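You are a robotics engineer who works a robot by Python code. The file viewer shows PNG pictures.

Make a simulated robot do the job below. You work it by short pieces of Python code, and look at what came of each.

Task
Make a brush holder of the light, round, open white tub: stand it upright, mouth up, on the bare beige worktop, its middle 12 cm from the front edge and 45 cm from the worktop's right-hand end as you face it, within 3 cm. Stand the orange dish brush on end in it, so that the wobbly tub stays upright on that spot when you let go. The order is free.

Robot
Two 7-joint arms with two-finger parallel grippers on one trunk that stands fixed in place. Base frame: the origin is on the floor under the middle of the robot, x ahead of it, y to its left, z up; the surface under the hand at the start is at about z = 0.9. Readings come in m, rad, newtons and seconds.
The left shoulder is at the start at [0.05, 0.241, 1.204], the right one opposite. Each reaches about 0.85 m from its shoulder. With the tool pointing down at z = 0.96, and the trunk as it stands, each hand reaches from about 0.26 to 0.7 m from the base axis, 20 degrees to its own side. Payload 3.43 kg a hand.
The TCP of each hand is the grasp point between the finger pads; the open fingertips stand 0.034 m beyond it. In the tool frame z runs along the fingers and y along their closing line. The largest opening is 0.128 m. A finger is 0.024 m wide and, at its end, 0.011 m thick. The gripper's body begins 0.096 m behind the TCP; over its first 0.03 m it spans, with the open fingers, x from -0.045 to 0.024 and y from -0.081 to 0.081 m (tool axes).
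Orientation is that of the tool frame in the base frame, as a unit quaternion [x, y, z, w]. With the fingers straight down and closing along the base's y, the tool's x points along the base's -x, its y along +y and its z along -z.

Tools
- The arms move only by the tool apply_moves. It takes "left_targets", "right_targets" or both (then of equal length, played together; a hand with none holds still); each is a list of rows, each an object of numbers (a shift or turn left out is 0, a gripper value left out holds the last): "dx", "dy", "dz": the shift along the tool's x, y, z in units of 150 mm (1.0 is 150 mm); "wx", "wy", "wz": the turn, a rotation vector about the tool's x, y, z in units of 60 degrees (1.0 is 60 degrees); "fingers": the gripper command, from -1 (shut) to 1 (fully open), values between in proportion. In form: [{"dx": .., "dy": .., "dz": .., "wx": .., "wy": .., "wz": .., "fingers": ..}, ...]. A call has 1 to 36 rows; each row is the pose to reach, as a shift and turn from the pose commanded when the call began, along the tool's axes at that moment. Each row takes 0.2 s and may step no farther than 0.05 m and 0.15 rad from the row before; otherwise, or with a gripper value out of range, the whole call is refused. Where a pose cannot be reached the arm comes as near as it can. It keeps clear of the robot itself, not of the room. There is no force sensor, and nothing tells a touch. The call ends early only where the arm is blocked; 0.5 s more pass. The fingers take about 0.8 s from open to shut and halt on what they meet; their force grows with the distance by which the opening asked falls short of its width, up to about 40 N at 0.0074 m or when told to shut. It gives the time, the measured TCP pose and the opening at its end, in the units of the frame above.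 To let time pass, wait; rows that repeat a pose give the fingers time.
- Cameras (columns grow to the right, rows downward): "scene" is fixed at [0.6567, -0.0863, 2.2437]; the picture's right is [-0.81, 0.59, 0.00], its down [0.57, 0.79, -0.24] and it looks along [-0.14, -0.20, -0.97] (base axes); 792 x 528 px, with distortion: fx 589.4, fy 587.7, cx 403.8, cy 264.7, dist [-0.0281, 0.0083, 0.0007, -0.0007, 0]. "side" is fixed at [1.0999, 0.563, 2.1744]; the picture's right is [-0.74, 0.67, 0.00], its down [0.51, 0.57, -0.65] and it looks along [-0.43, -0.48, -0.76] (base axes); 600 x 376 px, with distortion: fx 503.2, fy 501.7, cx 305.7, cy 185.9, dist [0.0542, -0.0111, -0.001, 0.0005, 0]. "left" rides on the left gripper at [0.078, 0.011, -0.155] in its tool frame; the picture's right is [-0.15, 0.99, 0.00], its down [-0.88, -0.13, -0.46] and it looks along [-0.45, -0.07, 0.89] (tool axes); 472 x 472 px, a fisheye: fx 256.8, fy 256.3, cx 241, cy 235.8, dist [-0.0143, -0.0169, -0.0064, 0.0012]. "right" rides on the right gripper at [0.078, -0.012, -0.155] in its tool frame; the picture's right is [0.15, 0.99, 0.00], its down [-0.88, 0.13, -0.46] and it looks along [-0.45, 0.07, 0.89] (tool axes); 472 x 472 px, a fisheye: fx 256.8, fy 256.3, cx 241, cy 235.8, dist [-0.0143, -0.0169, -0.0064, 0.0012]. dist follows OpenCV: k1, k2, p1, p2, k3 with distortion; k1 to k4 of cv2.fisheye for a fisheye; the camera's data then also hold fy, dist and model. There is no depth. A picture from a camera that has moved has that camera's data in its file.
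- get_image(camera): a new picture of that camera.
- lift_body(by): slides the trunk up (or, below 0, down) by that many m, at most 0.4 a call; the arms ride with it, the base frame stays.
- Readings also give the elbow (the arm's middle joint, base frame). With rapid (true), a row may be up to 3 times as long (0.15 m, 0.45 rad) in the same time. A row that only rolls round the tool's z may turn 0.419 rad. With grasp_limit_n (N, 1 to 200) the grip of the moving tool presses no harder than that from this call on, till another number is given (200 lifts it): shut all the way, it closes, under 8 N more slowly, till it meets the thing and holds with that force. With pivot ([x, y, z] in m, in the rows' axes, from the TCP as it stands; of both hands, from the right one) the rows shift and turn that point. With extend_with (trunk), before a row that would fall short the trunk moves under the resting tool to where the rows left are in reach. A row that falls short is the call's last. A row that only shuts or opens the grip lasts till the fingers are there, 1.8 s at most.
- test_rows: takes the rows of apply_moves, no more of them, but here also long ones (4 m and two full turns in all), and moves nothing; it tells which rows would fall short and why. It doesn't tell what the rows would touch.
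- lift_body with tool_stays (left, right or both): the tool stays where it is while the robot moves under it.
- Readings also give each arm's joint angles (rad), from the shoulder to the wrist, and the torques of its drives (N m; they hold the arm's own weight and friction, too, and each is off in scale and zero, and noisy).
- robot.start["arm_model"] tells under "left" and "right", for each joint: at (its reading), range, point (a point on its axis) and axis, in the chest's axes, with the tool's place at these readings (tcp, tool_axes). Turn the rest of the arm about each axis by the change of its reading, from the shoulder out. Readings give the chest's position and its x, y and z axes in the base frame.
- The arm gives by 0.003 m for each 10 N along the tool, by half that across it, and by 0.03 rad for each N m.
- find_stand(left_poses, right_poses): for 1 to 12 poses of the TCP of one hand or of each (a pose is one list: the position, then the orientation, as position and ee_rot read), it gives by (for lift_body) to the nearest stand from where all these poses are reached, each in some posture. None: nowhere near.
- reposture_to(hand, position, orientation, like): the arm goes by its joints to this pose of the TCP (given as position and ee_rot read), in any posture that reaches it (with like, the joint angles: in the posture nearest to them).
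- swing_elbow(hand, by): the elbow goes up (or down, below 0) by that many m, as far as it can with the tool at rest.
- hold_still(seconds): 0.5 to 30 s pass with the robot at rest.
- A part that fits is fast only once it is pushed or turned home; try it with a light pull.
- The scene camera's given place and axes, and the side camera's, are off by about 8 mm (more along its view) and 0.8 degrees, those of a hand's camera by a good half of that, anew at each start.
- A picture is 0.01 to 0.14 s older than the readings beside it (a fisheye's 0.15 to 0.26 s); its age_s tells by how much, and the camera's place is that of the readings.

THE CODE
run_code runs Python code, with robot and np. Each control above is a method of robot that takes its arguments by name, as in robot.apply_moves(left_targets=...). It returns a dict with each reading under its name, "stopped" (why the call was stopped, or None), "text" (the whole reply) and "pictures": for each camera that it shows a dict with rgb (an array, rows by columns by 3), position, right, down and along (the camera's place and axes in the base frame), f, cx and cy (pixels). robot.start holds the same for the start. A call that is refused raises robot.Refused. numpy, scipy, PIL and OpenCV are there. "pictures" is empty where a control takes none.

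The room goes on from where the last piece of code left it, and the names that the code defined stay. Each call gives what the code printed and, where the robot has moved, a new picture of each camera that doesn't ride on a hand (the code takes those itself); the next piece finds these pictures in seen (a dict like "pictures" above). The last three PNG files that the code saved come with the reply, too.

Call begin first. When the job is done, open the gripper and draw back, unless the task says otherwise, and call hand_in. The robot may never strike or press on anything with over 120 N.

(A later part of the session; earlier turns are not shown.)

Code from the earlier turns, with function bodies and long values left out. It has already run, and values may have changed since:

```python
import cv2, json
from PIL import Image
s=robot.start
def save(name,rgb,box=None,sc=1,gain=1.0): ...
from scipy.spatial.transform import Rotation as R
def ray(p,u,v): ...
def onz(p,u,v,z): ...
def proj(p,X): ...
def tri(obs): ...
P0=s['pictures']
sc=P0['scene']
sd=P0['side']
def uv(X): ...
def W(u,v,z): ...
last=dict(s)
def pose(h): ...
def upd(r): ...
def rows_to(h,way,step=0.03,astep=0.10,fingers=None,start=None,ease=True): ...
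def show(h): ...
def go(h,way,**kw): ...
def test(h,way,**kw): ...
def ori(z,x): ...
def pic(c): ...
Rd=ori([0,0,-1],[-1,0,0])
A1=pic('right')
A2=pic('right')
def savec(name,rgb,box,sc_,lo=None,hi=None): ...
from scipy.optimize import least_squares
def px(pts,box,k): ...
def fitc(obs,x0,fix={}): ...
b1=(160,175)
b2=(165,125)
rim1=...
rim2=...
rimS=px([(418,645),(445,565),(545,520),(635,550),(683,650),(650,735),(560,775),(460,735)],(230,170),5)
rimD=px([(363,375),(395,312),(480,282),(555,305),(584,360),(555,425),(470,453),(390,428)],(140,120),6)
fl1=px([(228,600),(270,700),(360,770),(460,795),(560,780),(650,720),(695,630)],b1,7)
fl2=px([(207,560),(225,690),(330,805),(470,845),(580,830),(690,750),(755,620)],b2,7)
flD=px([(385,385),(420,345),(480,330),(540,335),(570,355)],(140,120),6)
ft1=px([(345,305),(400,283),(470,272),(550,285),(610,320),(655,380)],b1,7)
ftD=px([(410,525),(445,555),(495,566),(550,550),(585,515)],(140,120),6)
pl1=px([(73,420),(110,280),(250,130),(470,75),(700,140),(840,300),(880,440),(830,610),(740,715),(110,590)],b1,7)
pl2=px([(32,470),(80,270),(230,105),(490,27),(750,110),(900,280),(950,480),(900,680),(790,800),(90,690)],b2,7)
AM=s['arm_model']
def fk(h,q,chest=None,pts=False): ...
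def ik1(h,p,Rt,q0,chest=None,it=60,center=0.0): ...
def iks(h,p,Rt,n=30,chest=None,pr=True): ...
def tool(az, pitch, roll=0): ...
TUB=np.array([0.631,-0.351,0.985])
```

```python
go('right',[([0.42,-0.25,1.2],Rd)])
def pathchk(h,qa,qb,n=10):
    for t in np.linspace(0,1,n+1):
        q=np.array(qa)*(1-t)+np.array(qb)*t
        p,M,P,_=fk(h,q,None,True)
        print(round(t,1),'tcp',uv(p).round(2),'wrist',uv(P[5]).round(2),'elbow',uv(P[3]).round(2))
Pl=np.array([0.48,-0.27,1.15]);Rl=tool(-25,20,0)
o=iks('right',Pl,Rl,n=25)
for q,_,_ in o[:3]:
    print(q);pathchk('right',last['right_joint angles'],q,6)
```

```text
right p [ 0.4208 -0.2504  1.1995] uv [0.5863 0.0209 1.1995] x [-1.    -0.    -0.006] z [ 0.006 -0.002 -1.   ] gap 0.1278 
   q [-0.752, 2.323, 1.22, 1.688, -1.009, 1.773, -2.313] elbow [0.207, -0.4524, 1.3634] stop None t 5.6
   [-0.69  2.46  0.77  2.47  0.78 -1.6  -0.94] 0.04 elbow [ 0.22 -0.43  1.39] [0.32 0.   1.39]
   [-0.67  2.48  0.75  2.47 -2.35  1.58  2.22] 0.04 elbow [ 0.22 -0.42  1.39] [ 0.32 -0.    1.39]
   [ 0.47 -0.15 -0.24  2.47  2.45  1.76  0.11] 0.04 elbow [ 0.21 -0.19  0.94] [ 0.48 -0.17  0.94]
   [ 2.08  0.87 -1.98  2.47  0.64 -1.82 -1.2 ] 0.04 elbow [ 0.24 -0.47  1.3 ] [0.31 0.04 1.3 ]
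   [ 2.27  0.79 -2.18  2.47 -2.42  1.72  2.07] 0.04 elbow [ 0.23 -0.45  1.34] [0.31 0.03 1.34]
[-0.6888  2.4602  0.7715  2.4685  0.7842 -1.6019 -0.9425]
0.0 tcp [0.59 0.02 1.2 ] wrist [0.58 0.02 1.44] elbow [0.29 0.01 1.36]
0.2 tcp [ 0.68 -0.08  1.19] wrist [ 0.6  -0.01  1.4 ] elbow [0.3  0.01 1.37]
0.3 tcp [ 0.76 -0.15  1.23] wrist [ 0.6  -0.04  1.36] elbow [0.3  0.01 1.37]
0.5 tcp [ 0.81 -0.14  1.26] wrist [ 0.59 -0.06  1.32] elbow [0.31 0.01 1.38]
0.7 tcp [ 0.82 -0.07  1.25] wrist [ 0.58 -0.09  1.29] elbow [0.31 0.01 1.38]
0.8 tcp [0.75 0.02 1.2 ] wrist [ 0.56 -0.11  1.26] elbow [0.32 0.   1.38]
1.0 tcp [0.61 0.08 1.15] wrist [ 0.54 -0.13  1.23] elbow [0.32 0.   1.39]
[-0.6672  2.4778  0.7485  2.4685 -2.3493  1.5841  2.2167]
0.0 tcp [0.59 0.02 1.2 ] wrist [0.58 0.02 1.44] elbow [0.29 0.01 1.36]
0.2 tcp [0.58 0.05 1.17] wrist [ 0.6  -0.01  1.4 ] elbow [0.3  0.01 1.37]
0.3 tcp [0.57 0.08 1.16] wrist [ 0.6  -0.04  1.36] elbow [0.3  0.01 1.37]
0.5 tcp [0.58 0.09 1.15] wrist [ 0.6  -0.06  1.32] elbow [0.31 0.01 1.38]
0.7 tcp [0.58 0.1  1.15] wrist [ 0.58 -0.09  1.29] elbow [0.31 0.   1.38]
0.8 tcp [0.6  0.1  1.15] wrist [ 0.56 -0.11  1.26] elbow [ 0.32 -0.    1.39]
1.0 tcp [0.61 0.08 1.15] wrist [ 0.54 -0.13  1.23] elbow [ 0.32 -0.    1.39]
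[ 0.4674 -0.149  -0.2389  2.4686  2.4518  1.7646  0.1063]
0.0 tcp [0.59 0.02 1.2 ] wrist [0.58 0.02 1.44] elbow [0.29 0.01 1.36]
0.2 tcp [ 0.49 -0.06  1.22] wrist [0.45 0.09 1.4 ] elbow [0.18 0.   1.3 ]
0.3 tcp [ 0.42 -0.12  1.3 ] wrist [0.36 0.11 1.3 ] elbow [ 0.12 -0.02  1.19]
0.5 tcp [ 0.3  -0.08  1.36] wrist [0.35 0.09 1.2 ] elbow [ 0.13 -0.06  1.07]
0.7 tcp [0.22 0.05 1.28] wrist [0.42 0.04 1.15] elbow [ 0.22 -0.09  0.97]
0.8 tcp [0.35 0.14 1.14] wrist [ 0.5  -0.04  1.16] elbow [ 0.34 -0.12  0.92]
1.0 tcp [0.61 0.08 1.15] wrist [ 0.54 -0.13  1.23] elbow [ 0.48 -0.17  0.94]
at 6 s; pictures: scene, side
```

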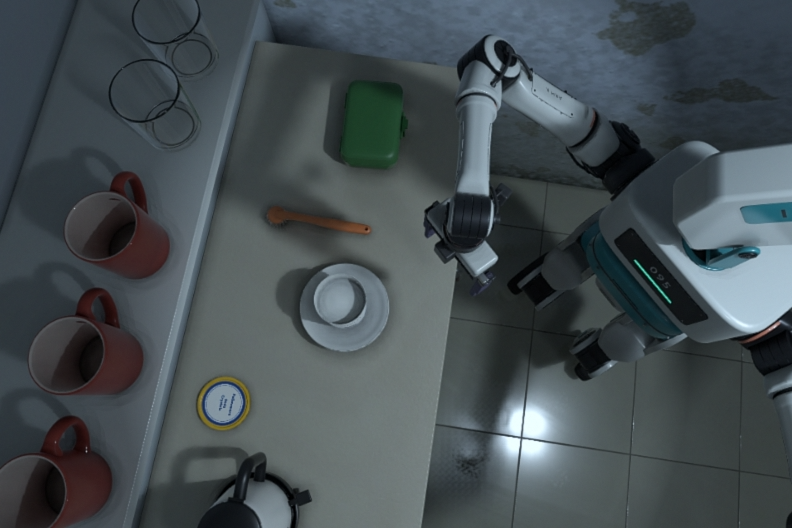

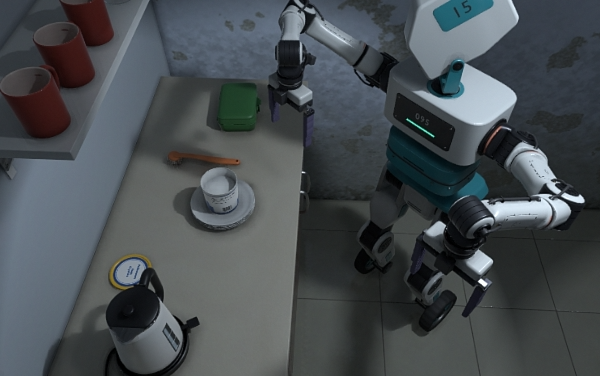

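```python
Pl=np.array([0.53,-0.30,1.16]);Rl=tool(-20,40,0)
o=iks('right',Pl,Rl,n=30)
for q0 in ([1.6,0.9,-1.7,2.0,0.3,-1.5,-1.3],[1.6,0.9,-1.7,2.0,-2.5,1.5,1.8]):
    q,e,mg=ik1('right',Pl,Rl,q0,center=0.3);print(q,e,mg);pathchk('right',last['right_joint angles'],q,8)
```

```text
[ 2.21  1.   -1.92  2.14  1.09 -1.45 -1.66] 0.37 elbow [ 0.2  -0.49  1.31] [0.26 0.03 1.31]
   [ 2.21  1.   -1.93  2.14 -2.05  1.45  1.48] 0.37 elbow [ 0.2  -0.49  1.31] [0.26 0.03 1.31]
   [-0.64  2.23  0.87  2.14 -1.97  1.27  1.57] 0.33 elbow [ 0.18 -0.48  1.36] [0.26 0.01 1.36]
   [-0.64  2.23  0.87  2.14  1.17 -1.27 -1.57] 0.33 elbow [ 0.18 -0.48  1.36] [0.26 0.01 1.36]
   [ 0.9  -0.38  0.22  2.14  2.44  1.95 -0.32] 0.02 elbow [ 0.29 -0.13  1.04] [ 0.58 -0.16  1.04]
[ 2.2127  1.0037 -1.9284  2.1398  1.087  -1.4496 -1.6588] 5.170250873776592e-05 0.3734671462977599
0.0 tcp [0.59 0.02 1.2 ] wrist [0.58 0.02 1.44] elbow [0.29 0.01 1.36]
0.1 tcp [0.6  0.03 1.24] wrist [0.49 0.06 1.45] elbow [ 0.21 -0.02  1.37]
0.2 tcp [0.6  0.06 1.31] wrist [0.41 0.09 1.43] elbow [ 0.15 -0.04  1.34]
0.4 tcp [0.59 0.11 1.38] wrist [0.35 0.1  1.38] elbow [ 0.11 -0.05  1.29]
0.5 tcp [0.57 0.18 1.4 ] wrist [0.36 0.11 1.33] elbow [ 0.11 -0.03  1.23]
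0.6 tcp [0.59 0.22 1.37] wrist [0.4 0.1 1.3] elbow [ 0.14 -0.01  1.2 ]
0.8 tcp [0.65 0.21 1.3 ] wrist [0.47 0.07 1.3 ] elbow [0.18 0.02 1.2 ]
0.9 tcp [0.68 0.17 1.22] wrist [0.52 0.02 1.3 ] elbow [0.23 0.04 1.24]
1.0 tcp [0.63 0.13 1.16] wrist [ 0.55 -0.03  1.31] elbow [0.26 0.03 1.31]
[ 2.213   1.0038 -1.9285  2.1398 -2.0545  1.4495  1.4827] 5.170004974799129e-05 0.37345413600573263
0.0 tcp [0.59 0.02 1.2 ] wrist [0.58 0.02 1.44] elbow [0.29 0.01 1.36]
0.1 tcp [0.5  0.1  1.22] wrist [0.49 0.06 1.45] elbow [ 0.21 -0.02  1.37]
0.2 tcp [0.42 0.15 1.2 ] wrist [0.41 0.09 1.43] elbow [ 0.15 -0.04  1.34]
0.4 tcp [0.38 0.17 1.16] wrist [0.35 0.1  1.38] elbow [ 0.11 -0.05  1.29]
0.5 tcp [0.4  0.17 1.11] wrist [0.36 0.11 1.33] elbow [ 0.11 -0.03  1.23]
0.6 tcp [0.46 0.17 1.08] wrist [0.4 0.1 1.3] elbow [ 0.14 -0.01  1.2 ]
0.8 tcp [0.54 0.16 1.09] wrist [0.47 0.07 1.3 ] elbow [0.18 0.02 1.2 ]
0.9 tcp [0.6  0.14 1.12] wrist [0.52 0.02 1.3 ] elbow [0.23 0.04 1.24]
1.0 tcp [0.63 0.13 1.16] wrist [ 0.55 -0.03  1.31] elbow [0.26 0.03 1.31]
at 6 s; pictures: none, as the robot has not moved
```

```python
r=upd(robot.reposture_to(hand='right',position=Pl.tolist(),orientation=Rl.as_quat().tolist(),like=[2.21,1.0,-1.93,2.14,1.09,-1.45,-1.66]));show('right')
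B0=pic('right')
save('a.png',B0['rgb'],None,2,1.1)
test('right',[([0.50,-0.303,1.05],tool(-20,15,0)),([0.52,-0.31,0.99],tool(-20,0,0))])
```

```text
right p [ 0.5294 -0.2999  1.1595] uv [0.6271 0.1331 1.1595] x [ 0.609 -0.218  0.763] z [ 0.718 -0.257 -0.647] gap 0.1278 
   q [2.211, 1.007, -1.923, 2.138, 1.089, -1.449, -1.669] elbow [0.201, -0.4916, 1.3054] stop None t 11.6
every row is in reach
at 12 s; pictures: scene, side, a.png
```

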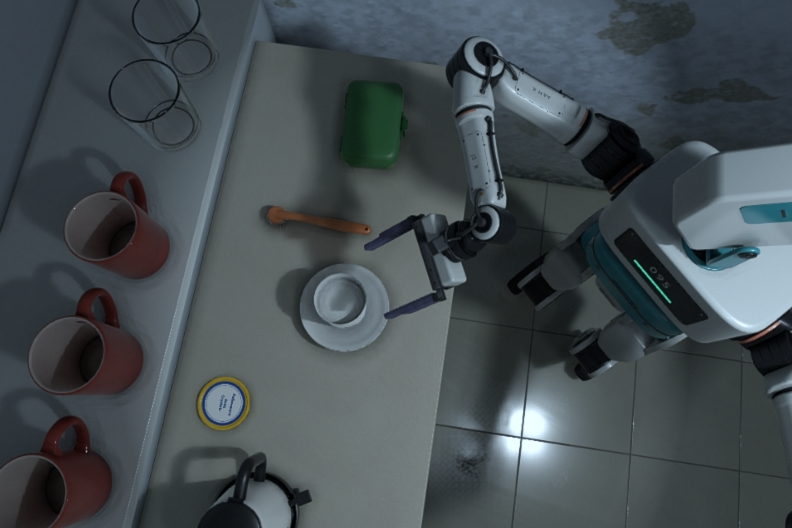

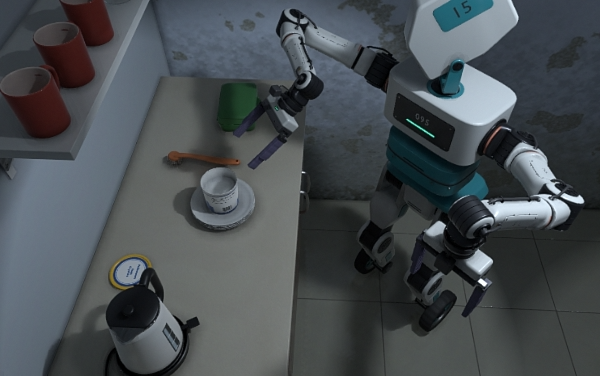

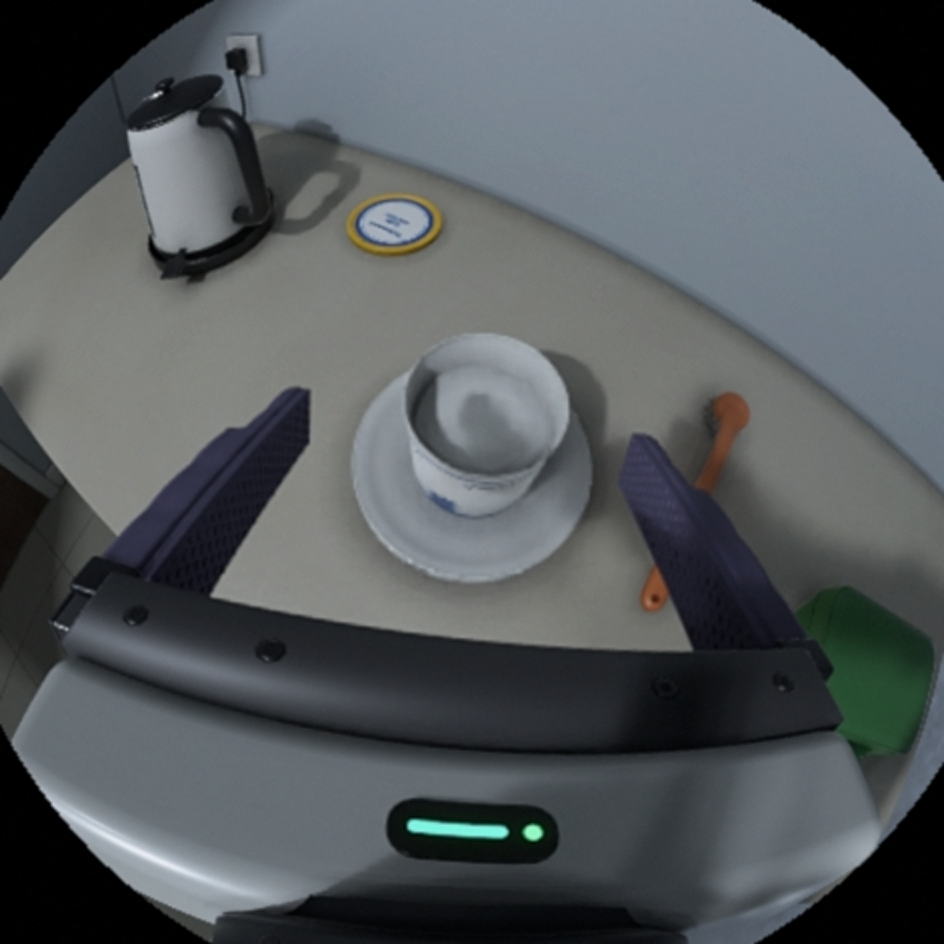

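```python
go('right',[([0.51,-0.307,1.06],tool(-20,15,0)),([0.54,-0.318,1.0],tool(-20,0,0))])
B1=pic('right')
save('a.png',B1['rgb'],None,2,1.1)
savec('b.png',B1['rgb'],(170,90,320,240),6)
savec('c.png',B0['rgb'],(170,155,310,295),7)
```

```text
right p [ 0.5413 -0.3172  1.0025] uv [0.6231 0.1537 1.0025] x [-0.008  0.006  1.   ] z [ 0.938 -0.347  0.009] gap 0.1278 
   q [1.412, 0.927, -2.147, 2.101, -0.436, -1.682, -1.037] elbow [0.2456, -0.4806, 1.1601] stop None t 13.6
at 14 s; pictures: scene, side, a.png, b.png, c.png
```

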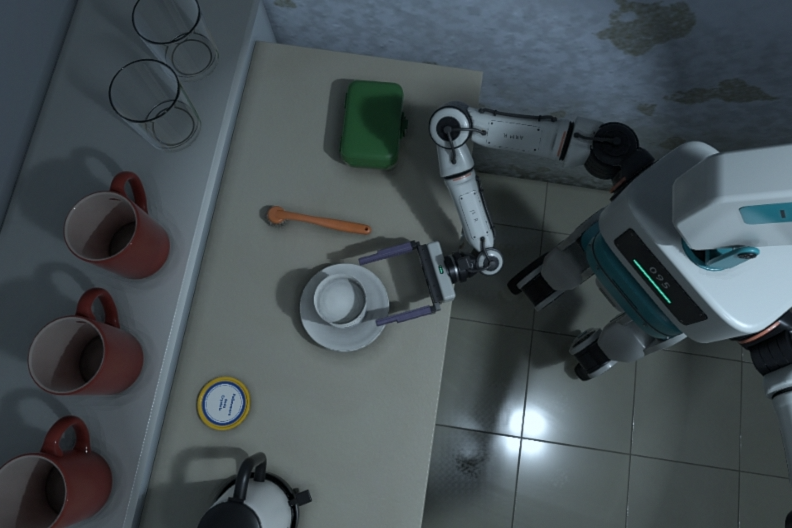

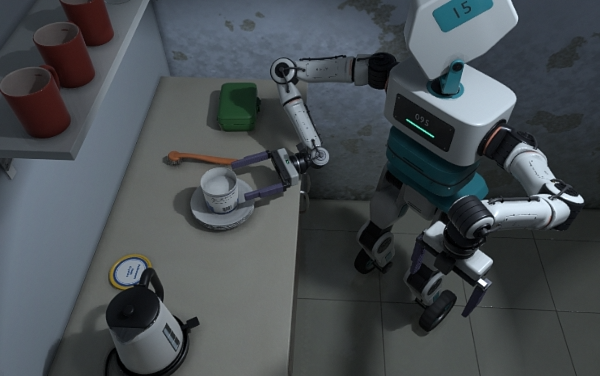

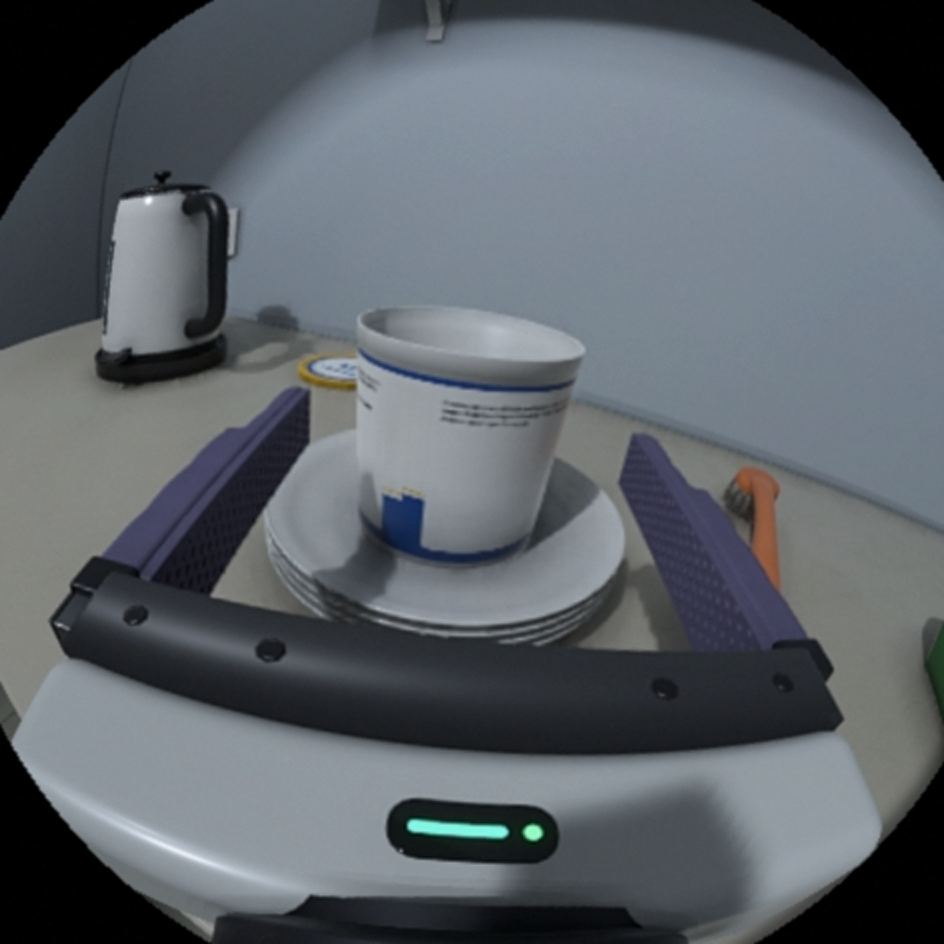

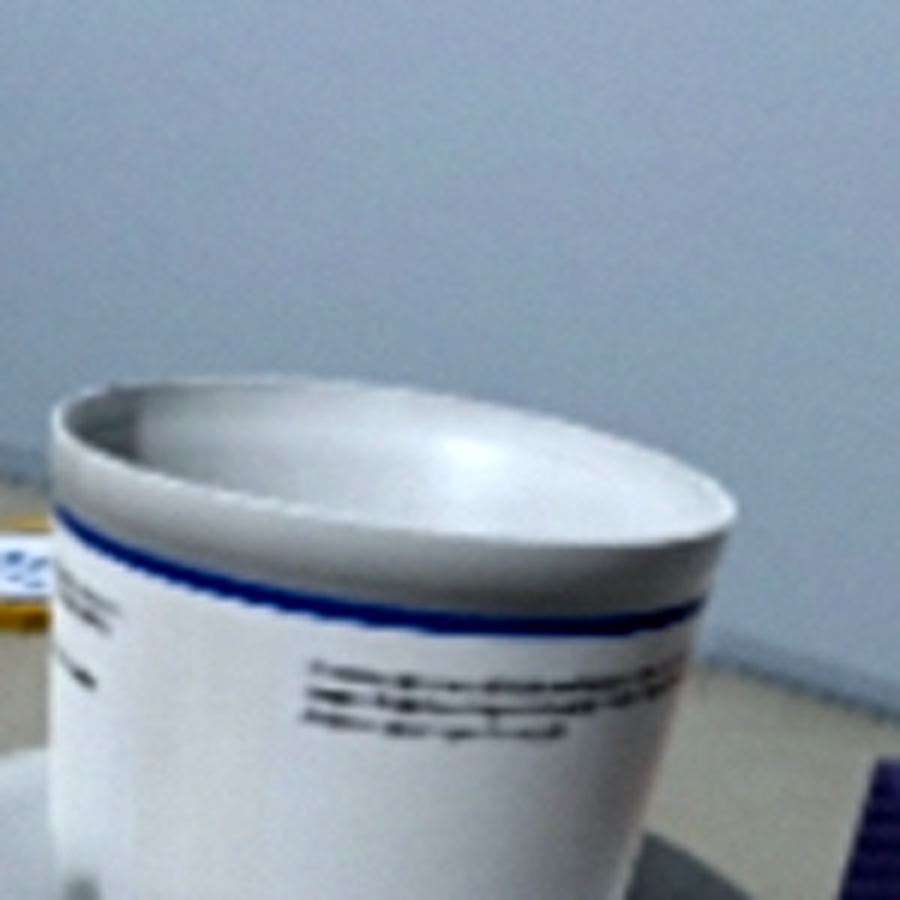

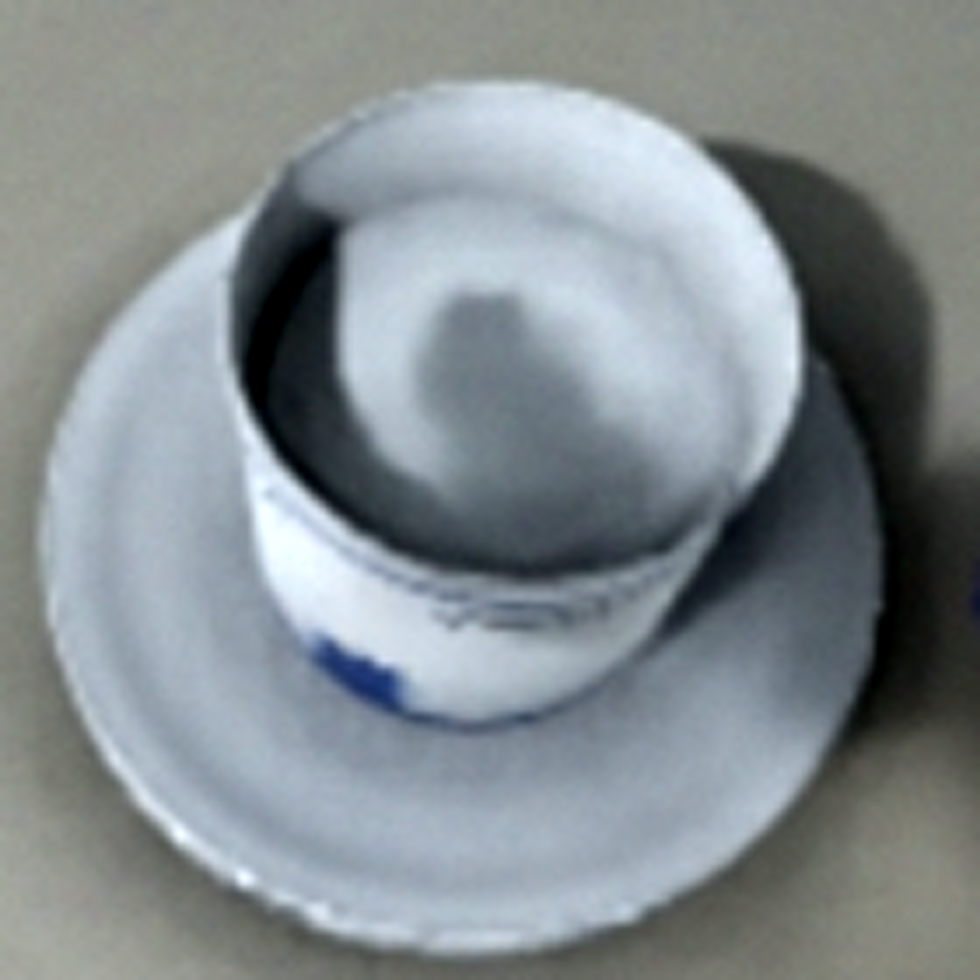

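```python
way=[([0.53,-0.314,1.11],tool(-20,20,0)),([0.631,-0.351,1.10],tool(-20,63,0))]
test('right',way)
go('right',way)
B2=pic('right')
save('a.png',B2['rgb'],None,2,1.1)
savec('b.png',B2['rgb'],(160,155,320,315),6)
```

```text
every row is in reach
right p [ 0.6307 -0.3521  1.0975] uv [0.6609 0.2419 1.0975] x [ 0.837 -0.308  0.451] z [ 0.426 -0.151 -0.892] gap 0.1278 
   q [1.864, 0.824, -1.698, 1.372, 1.384, -1.398, -2.234] elbow [0.266, -0.455, 1.2701] stop None t 16.5
at 17 s; pictures: scene, side, a.png, b.png
```

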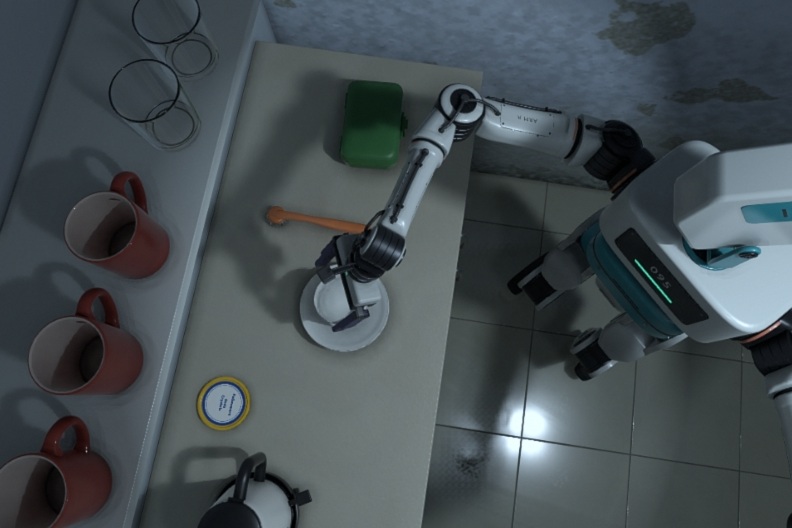

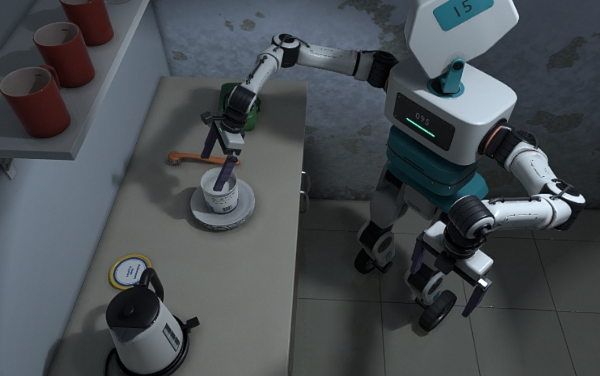

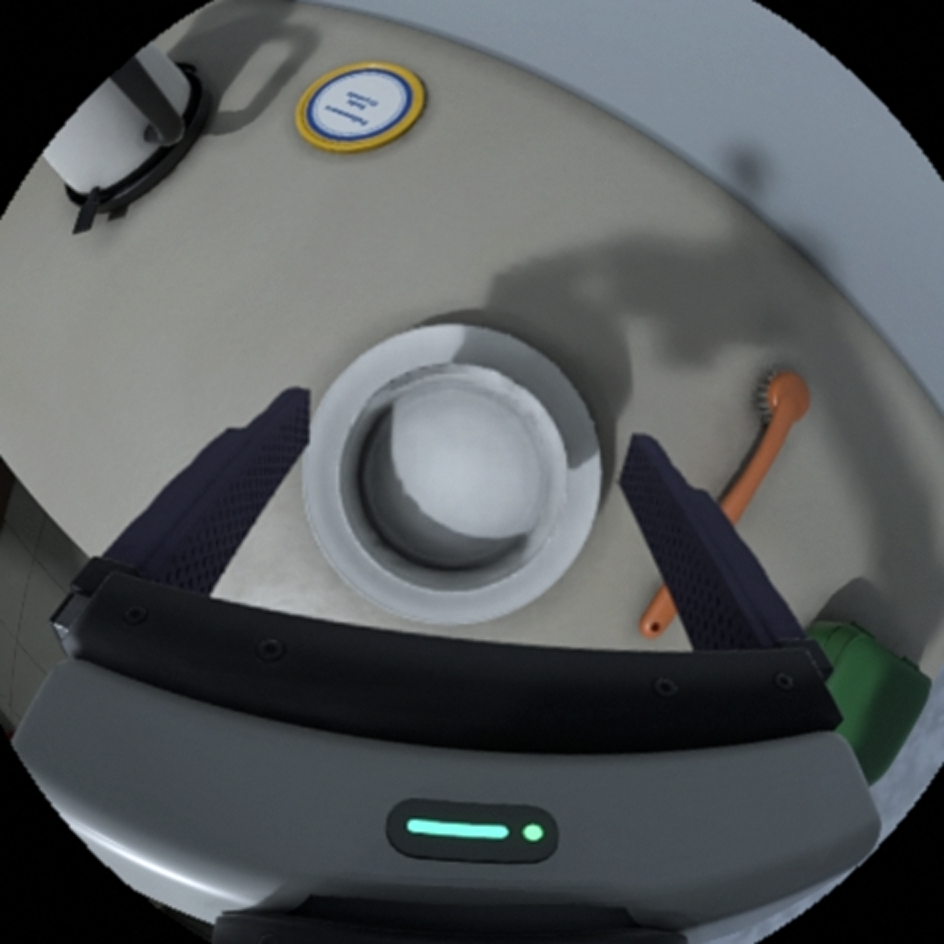

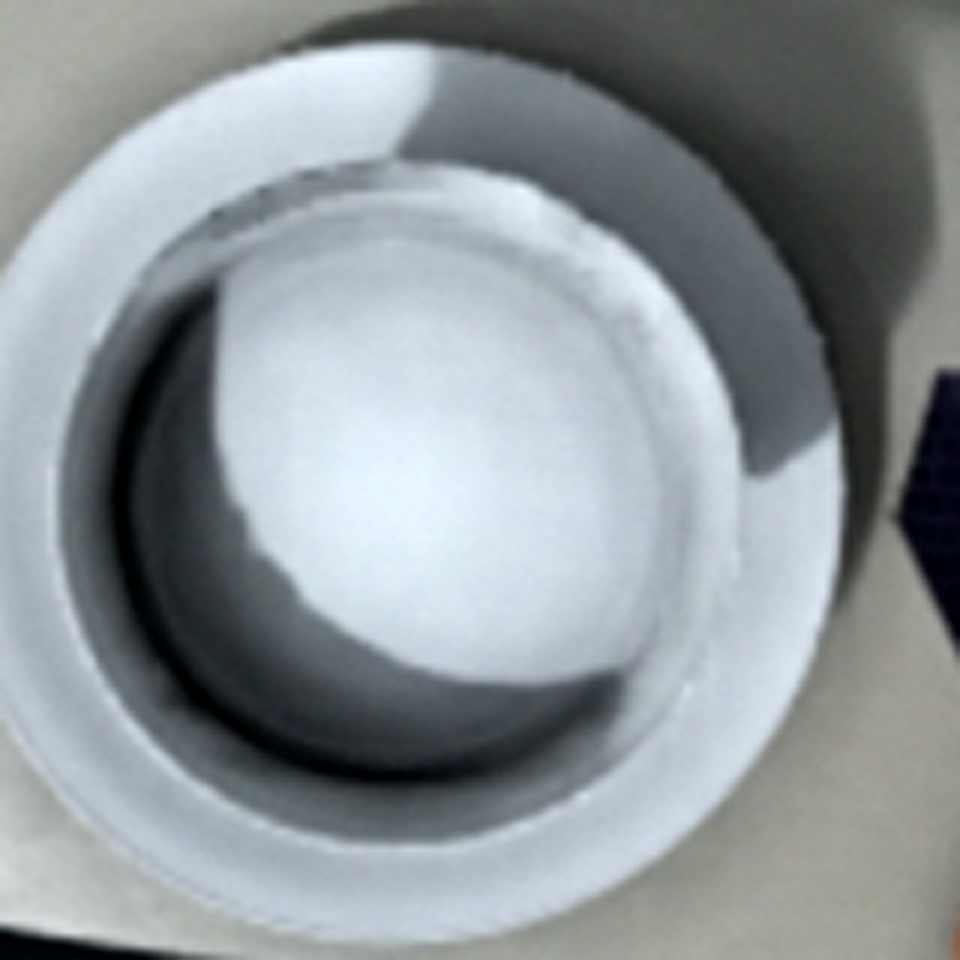

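```python
rimB2=px([(55,500),(90,355),(200,222),(400,157),(560,200),(690,320),(743,480),(710,660),(590,795),(400,848),(230,805),(100,670)],(160,155),6)
flB2=px([(120,500),(150,370),(240,255),(400,212),(570,275),(660,400),(680,520),(630,670),(520,755),(390,778),(260,740),(160,640)],(160,155),6)
rimB0=px([(222,310),(270,185),(380,100),(500,80),(650,115),(760,215),(806,350),(765,475),(660,565),(530,588),(370,545),(260,440)],(170,155),7)
flB0=px([(250,350),(290,260),(380,208),(480,193),(620,235),(710,320),(748,420)],(170,155),7)
rimB1=px([(50,415),(110,382),(260,375),(450,400),(620,445),(738,510),(680,540),(560,546),(400,533),(240,500),(110,460)],(170,90),6)
ftB1=px([(363,520),(385,545),(420,560),(465,565),(505,559),(527,547)],(0,0),2)
ftB0=px([(340,680),(400,715),(470,732),(545,715),(610,680)],(170,155),7)
def adj(p,d):
    # d: 3 shift + 3 turn in camera axes
    M=np.array([p['right'],p['down'],p['along']]).T; q=dict(p)
    q['position']=np.array(p['position'])+M@d[:3]; M2=M@cv2.Rodrigues(np.array(d[3:],float))[0]
    q['right'],q['down'],q['along']=M2.T; return q
def h2(*a): return px([a],(0,0),2)[0]
circ={'rim':[('h',A1,rim1),('h',A2,rim2),('h',B0,rimB0),('h',B1,rimB1),('h',B2,rimB2),('s',sc,rimS),('d',sd,rimD)],
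 'floor':[('h',A1,fl1),('h',A2,fl2),('h',B0,flB0),('h',B2,flB2)],
 'foot':[('h',A1,ft1),('h',B1,ftB1),('h',B0,ftB0),('d',sd,ftD)]}
pts={'hole':[('h',A1,h2(328,290)),('h',A2,h2(333,181)),('h',P0['right'],h2(351,521)),('h',B0,h2(654,598)),('h',B2,h2(655,627)),('s',sc,px([(682,296)],(230,170),5)[0]),('d',sd,px([(582,244)],(140,120),6)[0])],
 'lid':[('h',B0,h2(394,221)),('h',B2,h2(360,104)),('s',sc,(223.2,402.5)),('d',sd,(130,270.5))],
 'corner':[('h',P0['right'],h2(237,64)),('s',sc,(482,70.5)),('d',sd,(307.5,80.5))]}
th=np.linspace(0,2*np.pi,360,endpoint=False)
def cres(p,c,pp):
    Q=proj(p,np.c_[c[0]+c[3]*np.cos(th),c[1]+c[3]*np.sin(th),np.full(360,c[2])]);out=[]
    for u in pp:
        i=np.argmin(((Q-u)**2).sum(1));t=Q[(i+1)%360]-Q[i-1];t/=np.linalg.norm(t);d=np.array(u)-Q[i];out.append(t[0]*d[1]-t[1]*d[0])
    return out
def res(a):
    D={'h':a[0:6],'s':a[6:12],'d':a[12:18]};out=[]
    for k,sg in (('h',.55),('s',1),('d',1)): out+=list(D[k][:3]/(0.005*sg))+list(D[k][3:]/(0.008*sg))
    i=18
    for k,ob in circ.items():
        for t,p,pp in ob: out+=list(np.array(cres(adj(p,D[t]),a[i:i+4],pp))/(1.5 if k=='floor' else 0.7))
        i+=4
    for k,ob in pts.items():
        for t,p,u in ob: out+=list((proj(adj(p,D[t]),a[i:i+3])[0]-u)/0.6)
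        i+=3
    return np.array(out)
a0=np.r_[np.zeros(18),.63,-.351,1.035,.055,.63,-.351,1.005,.05,.63,-.351,.93,.047,.483,-.478,.915,.969,-.333,.913,-.005,-.654,.9]
rr=least_squares(res,a0,x_scale=0.01,loss='soft_l1');a=rr.x
DC={'right':a[0:6],'scene':a[6:12],'side':a[12:18]}
print(DC,np.sqrt(np.mean(rr.fun**2)));print(a[18:30].reshape(3,4));print(a[30:].reshape(-1,3))
scA=adj(sc,DC['scene']);sdA=adj(sd,DC['side'])
for u in [(482,70.5),(465,215),(450,320),(436,425),(422,527),(257,41)]: print(u,uv(onz(scA,*u,0.9)))
for u in [(307.5,80.5),(301,190),(289,375),(160,76)]: print(u,uv(onz(sdA,*u,0.9)))
```

```text
{'right': array([ 0.0061, -0.0008,  0.0027,  0.0044, -0.0052, -0.0004]), 'scene': array([-0.0008, -0.0016,  0.0014, -0.0022,  0.0029,  0.0051]), 'side': array([-0.0015, -0.0027,  0.0016, -0.0046,  0.0023,  0.0053])} 0.8914958720215225
[[ 0.6294 -0.3477  1.0327  0.0545]
 [ 0.6304 -0.3481  0.9976  0.0507]
 [ 0.6302 -0.3482  0.9295  0.0493]]
[[ 0.4807 -0.4748  0.91  ]
 [ 0.9673 -0.3332  0.9106]
 [-0.0157 -0.6549  0.8845]]
(482, 70.5) [ 0.0014 -0.0054  0.9   ]
(465, 215) [ 0.3967 -0.0077  0.9   ]
(450, 320) [ 0.6541 -0.0035  0.9   ]
(436, 425) [ 0.8903 -0.0021  0.9   ]
(422, 527) [ 1.1031 -0.0002  0.9   ]
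(257, 41) [-0.0016  0.5839  0.9   ]
(307.5, 80.5) [ 0.0094 -0.0061  0.9   ]
(301, 190) [ 0.5828 -0.0052  0.9   ]
(289, 375) [ 1.1869 -0.0018  0.9   ]
(160, 76) [0.0051 0.5897 0.9   ]
at 17 s; pictures: none, as the robot has not moved
```

```python
def cam(c):
    p=pic(c)
    return adj(p,DC[c]) if c in DC else p
way=[([0.633,-0.349,1.085],tool(-20,75,0))]
go('right',way,step=0.015,astep=0.05)
raw=pic('right');B3=adj(raw,DC['right'])
p,Rr=pose('right')
tips=np.array([[sx*0.012,sy*0.064,0.034] for sx in(1,-1) for sy in(1,-1)])
print(proj(raw,p+Rr.apply(tips))*2,'\n',proj(B3,p+Rr.apply(tips))*2)
def overlay(name,P,curves,box=None,k=2,gain=1.1):
    box=box or (0,0,P['rgb'].shape[1],P['rgb'].shape[0])
    im=cv2.resize(P['rgb'][box[1]:box[3],box[0]:box[2]],None,fx=k,fy=k,interpolation=cv2.INTER_CUBIC)
    im=np.clip(im*gain,0,255).astype(np.uint8).copy()
    for c in curves:
        Q=(proj(P,c)-np.array(box[:2])+0.5)*k-0.5
        for q in Q: cv2.circle(im,(int(round(q[0])),int(round(q[1]))),1 if len(Q)>8 else 3,(255,0,0),-1)
    Image.fromarray(im).save(name)
def circle(x,y,z,r,n=48):
    t=np.linspace(0,2*np.pi,n,endpoint=False);return np.c_[x+r*np.cos(t),y+r*np.sin(t),np.full(n,z)]
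overlay('a.png',B3,[circle(.6294,-.3477,1.0327,.0545),p+Rr.apply(tips)],(120,150,360,350),4)
```

```text
right p [ 0.6342 -0.3508  1.0854] uv [0.6642 0.2435 1.0854] x [ 0.907 -0.33   0.26 ] z [ 0.244 -0.091 -0.966] gap 0.1278 
   q [1.824, 0.688, -1.67, 1.075, 1.538, -1.527, -2.412] elbow [0.2941, -0.4226, 1.266] stop None t 18.0
[[643.7291 420.6789]
 [332.4582 377.1227]
 [629.0229 471.5053]
 [330.6019 431.7192]] 
 [[634.3661 423.9107]
 [318.6322 380.6477]
 [619.814  475.6533]
 [317.5079 435.5308]]
at 18 s; pictures: scene, side, a.png
```

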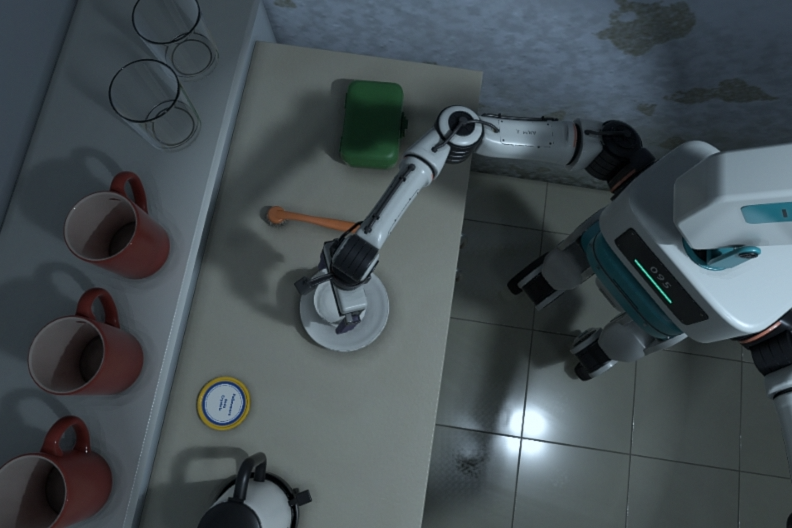

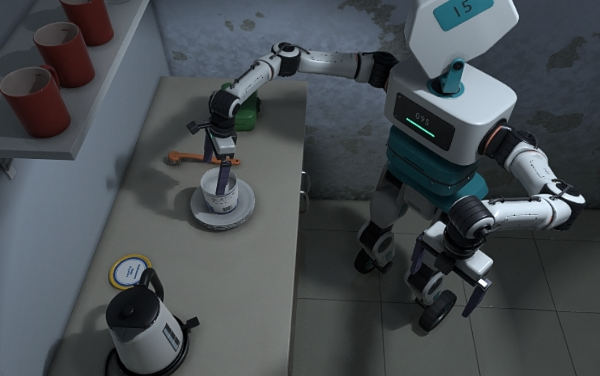

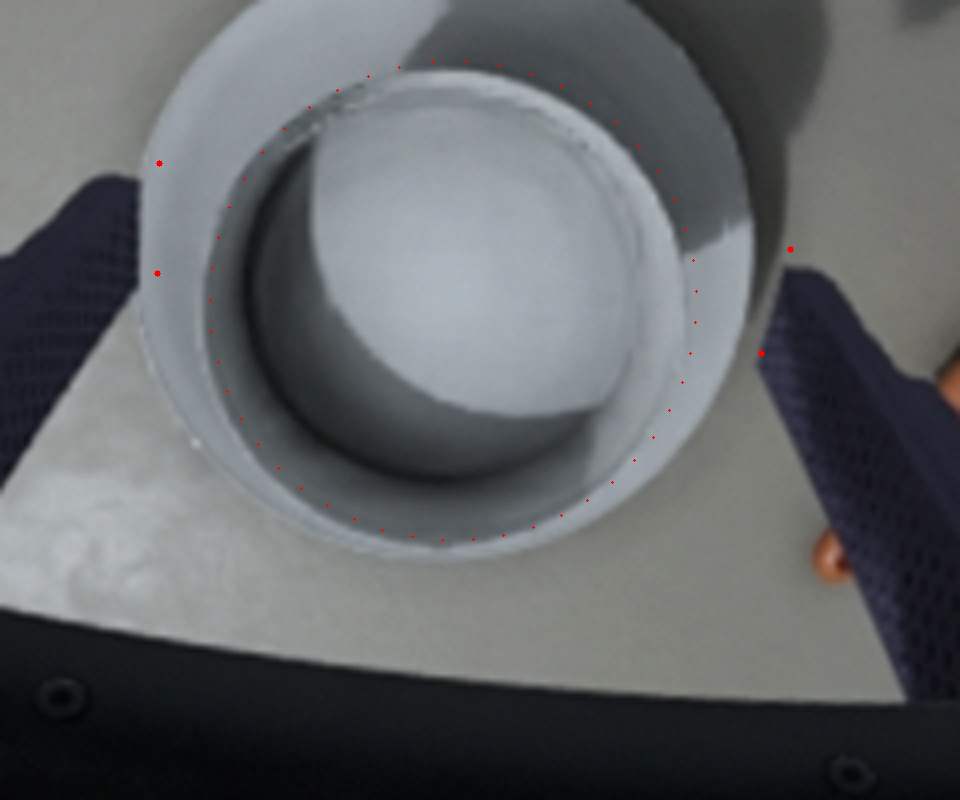

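```python
way=[([0.6335,-0.3492,1.008],tool(-20,75,0))]
go('right',way,step=0.012,astep=0.05)
B4=cam('right');save('a.png',B4['rgb'],None,2,1.1)
print(last['right_joint torques'])
```

```text
right p [ 0.6334 -0.3467  1.0073] uv [0.6666 0.24   1.0073] x [ 0.907 -0.33   0.26 ] z [ 0.244 -0.091 -0.966] gap 0.1278 
   q [1.714, 0.723, -1.719, 1.155, 1.503, -1.381, -2.349] elbow [0.293, -0.4324, 1.2352] stop None t 19.8
[13.85, -0.97, 5.07, -0.95, -0.35, 0.18, 0.08]
at 20 s; pictures: scene, side, a.png
```

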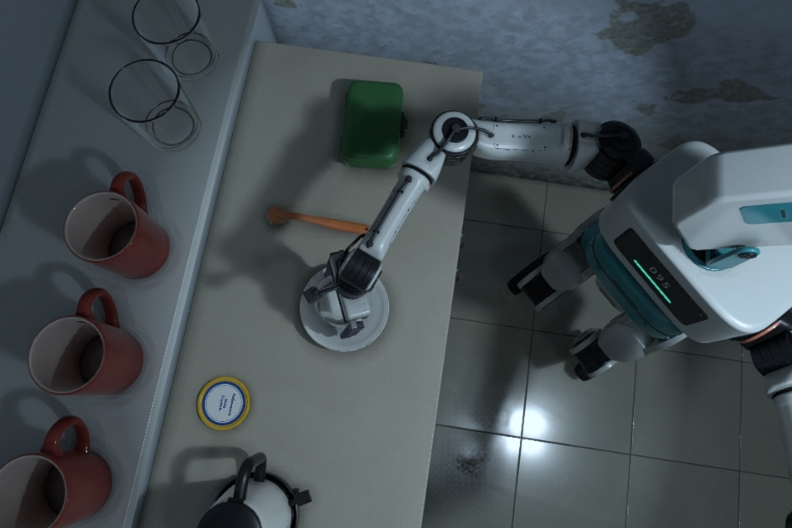

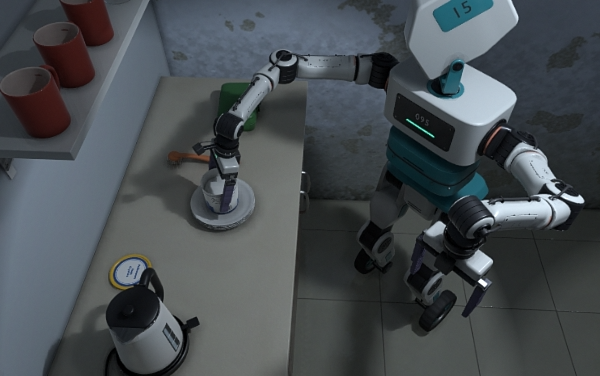

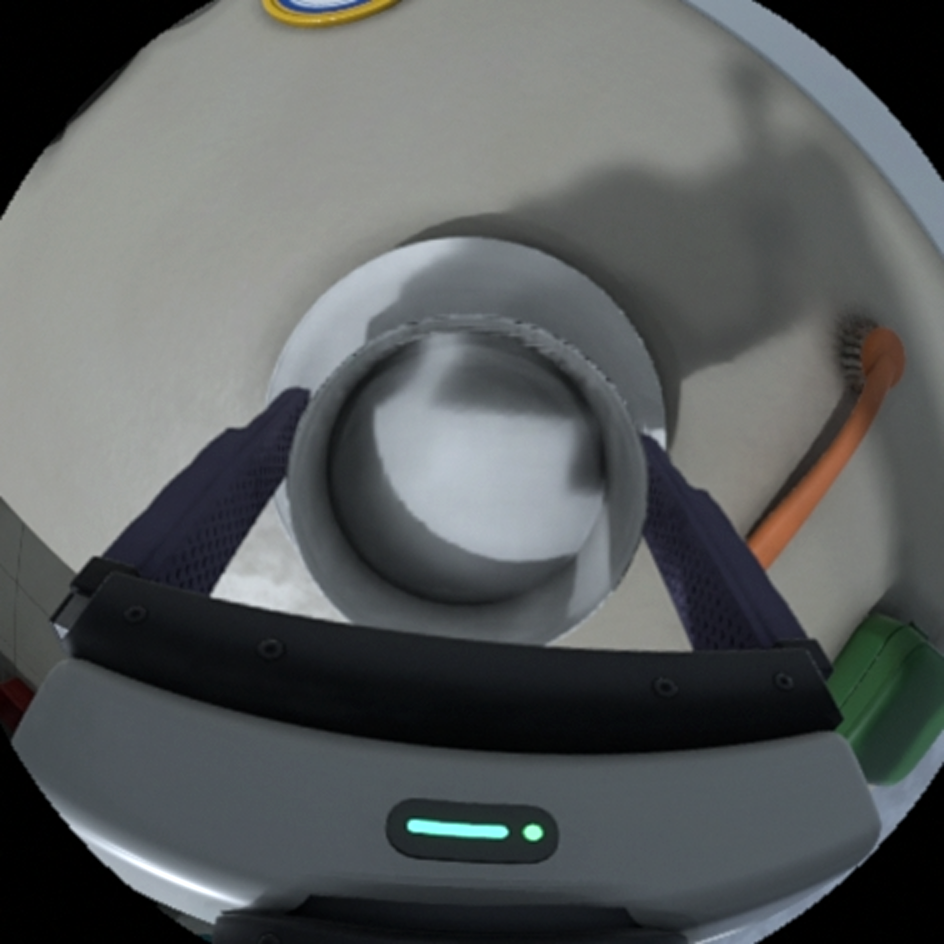

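```python
def grip(h,f,lim=None,n=1):
    kw={} if lim is None else {'grasp_limit_n':lim}
    r=upd(robot.apply_moves(**{h+'_targets':[{'fingers':f}]*n},**kw));show(h);return r
grip('right',-1,7.5,3)
B5=cam('right');save('a.png',B5['rgb'],None,2,1.1)
pg,Rg=pose('right');print(last['right_joint torques'])
if 0.095<last['right_finger_gap']<0.118:
    go('right',[(pg+[0,0,0.025],Rg)],step=0.008)
    print(last['right_joint torques'])
    B6=cam('right');save('b.png',B6['rgb'],None,2,1.1)
```

```text
right p [ 0.6333 -0.3466  1.007 ] uv [0.6666 0.2399 1.007 ] x [ 0.907 -0.33   0.26 ] z [ 0.244 -0.091 -0.966] gap 0.1086 
   q [1.712, 0.723, -1.719, 1.157, 1.501, -1.381, -2.349] elbow [0.293, -0.4333, 1.2335] stop None t 21.9
[14.26, -1.07, 5.0, -1.31, -0.32, 0.06, 0.04]
right p [ 0.6325 -0.3474  1.0316] uv [0.6655 0.2399 1.0316] x [ 0.907 -0.33   0.26 ] z [ 0.244 -0.091 -0.966] gap 0.1086 
   q [1.749, 0.717, -1.698, 1.141, 1.511, -1.431, -2.365] elbow [0.2911, -0.4299, 1.2453] stop None t 23.2
[14.2, -2.01, 4.98, -1.43, -0.35, 0.07, 0.05]
at 23 s; pictures: scene, side, a.png, b.png
```

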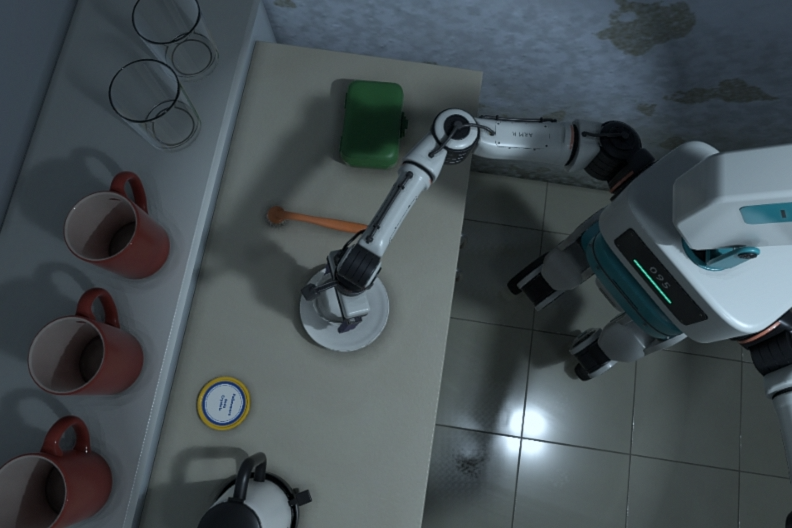

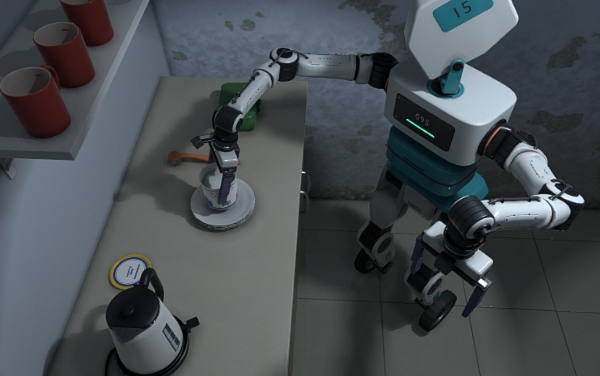

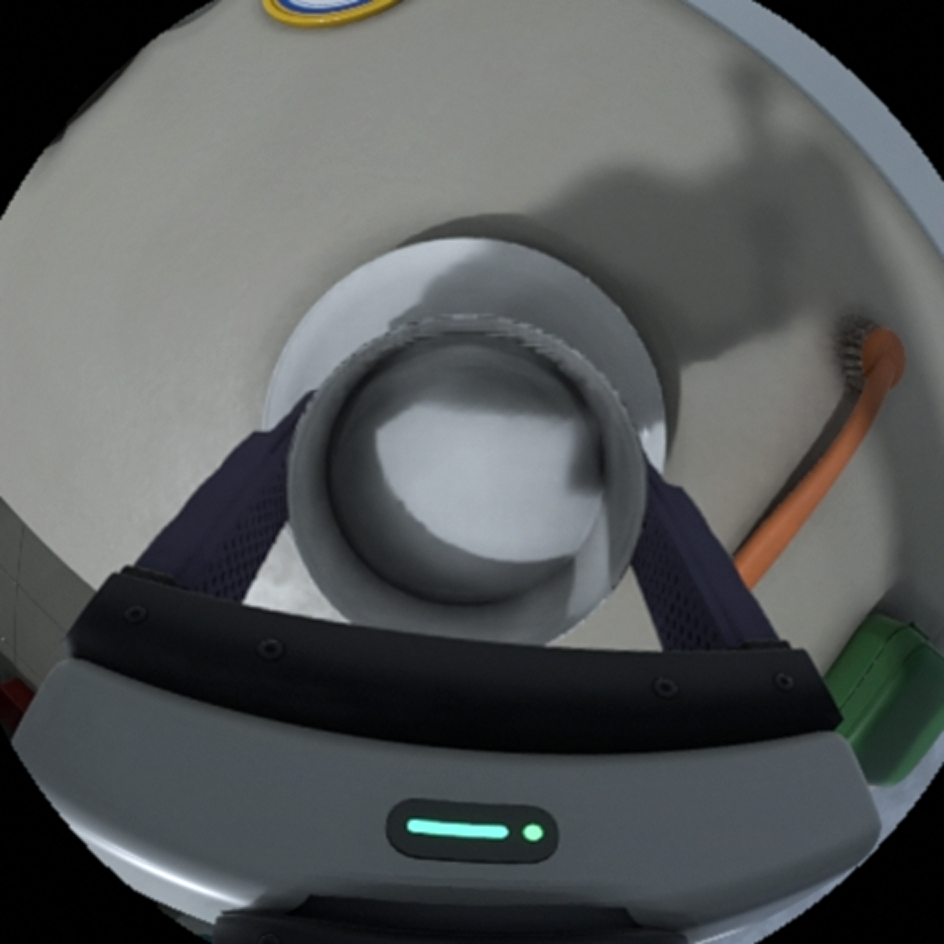

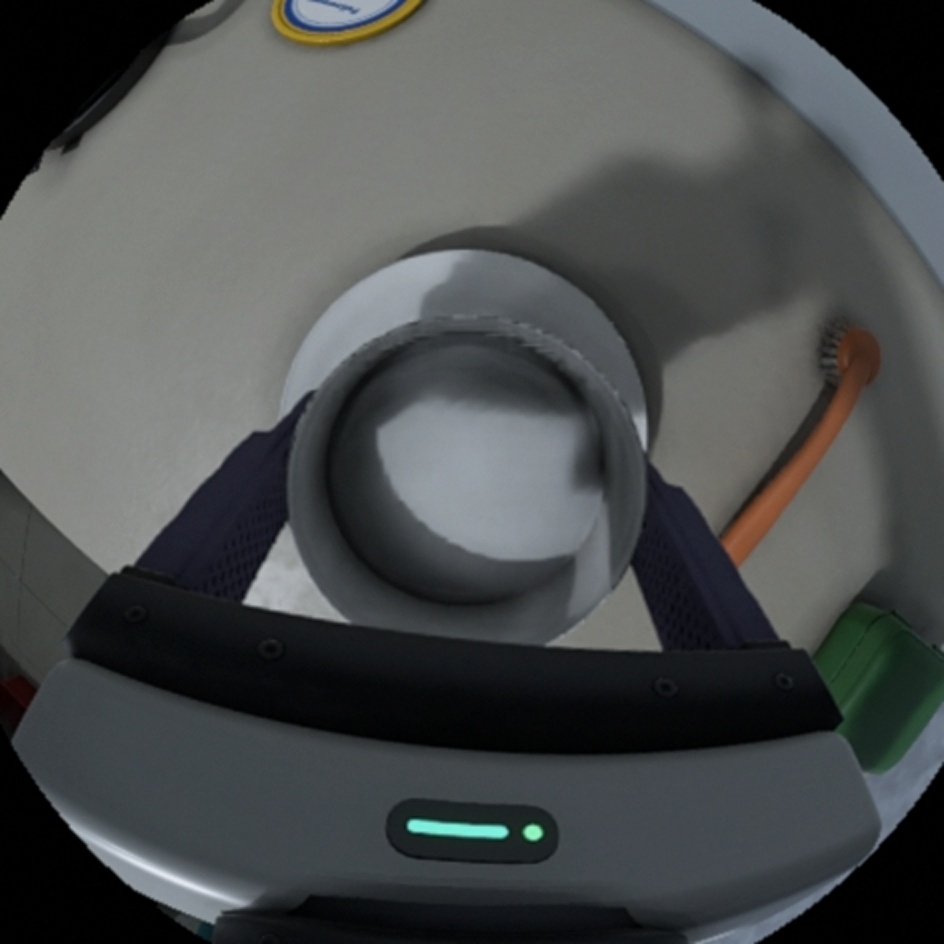

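```python
TG=W(0.452,0.117,0.9);print(TG)
Rp=tool(-20,75,0)
off=np.array([0.0033,0.0,0])
way=[([0.6325,-0.3474,1.065],Rp),(TG+off+[0,0,0.165],Rp),(TG+off+[0,0,0.10],Rp)]
test('right',way,step=0.018)
go('right',way,step=0.018)
B7=cam('right');save('a.png',B7['rgb'],None,2,1.1)
```

```text
[ 0.3952 -0.4136  0.9   ]
every row is in reach
right p [ 0.3986 -0.4145  1.0015] uv [0.4537 0.1201 1.0015] x [ 0.909 -0.33   0.254] z [ 0.239 -0.086 -0.967] gap 0.1086 
   q [1.784, 1.513, -1.696, 2.128, 1.415, -1.492, -2.175] elbow [0.0876, -0.5491, 1.2074] stop None t 27.6
at 28 s; pictures: scene, side, a.png
```

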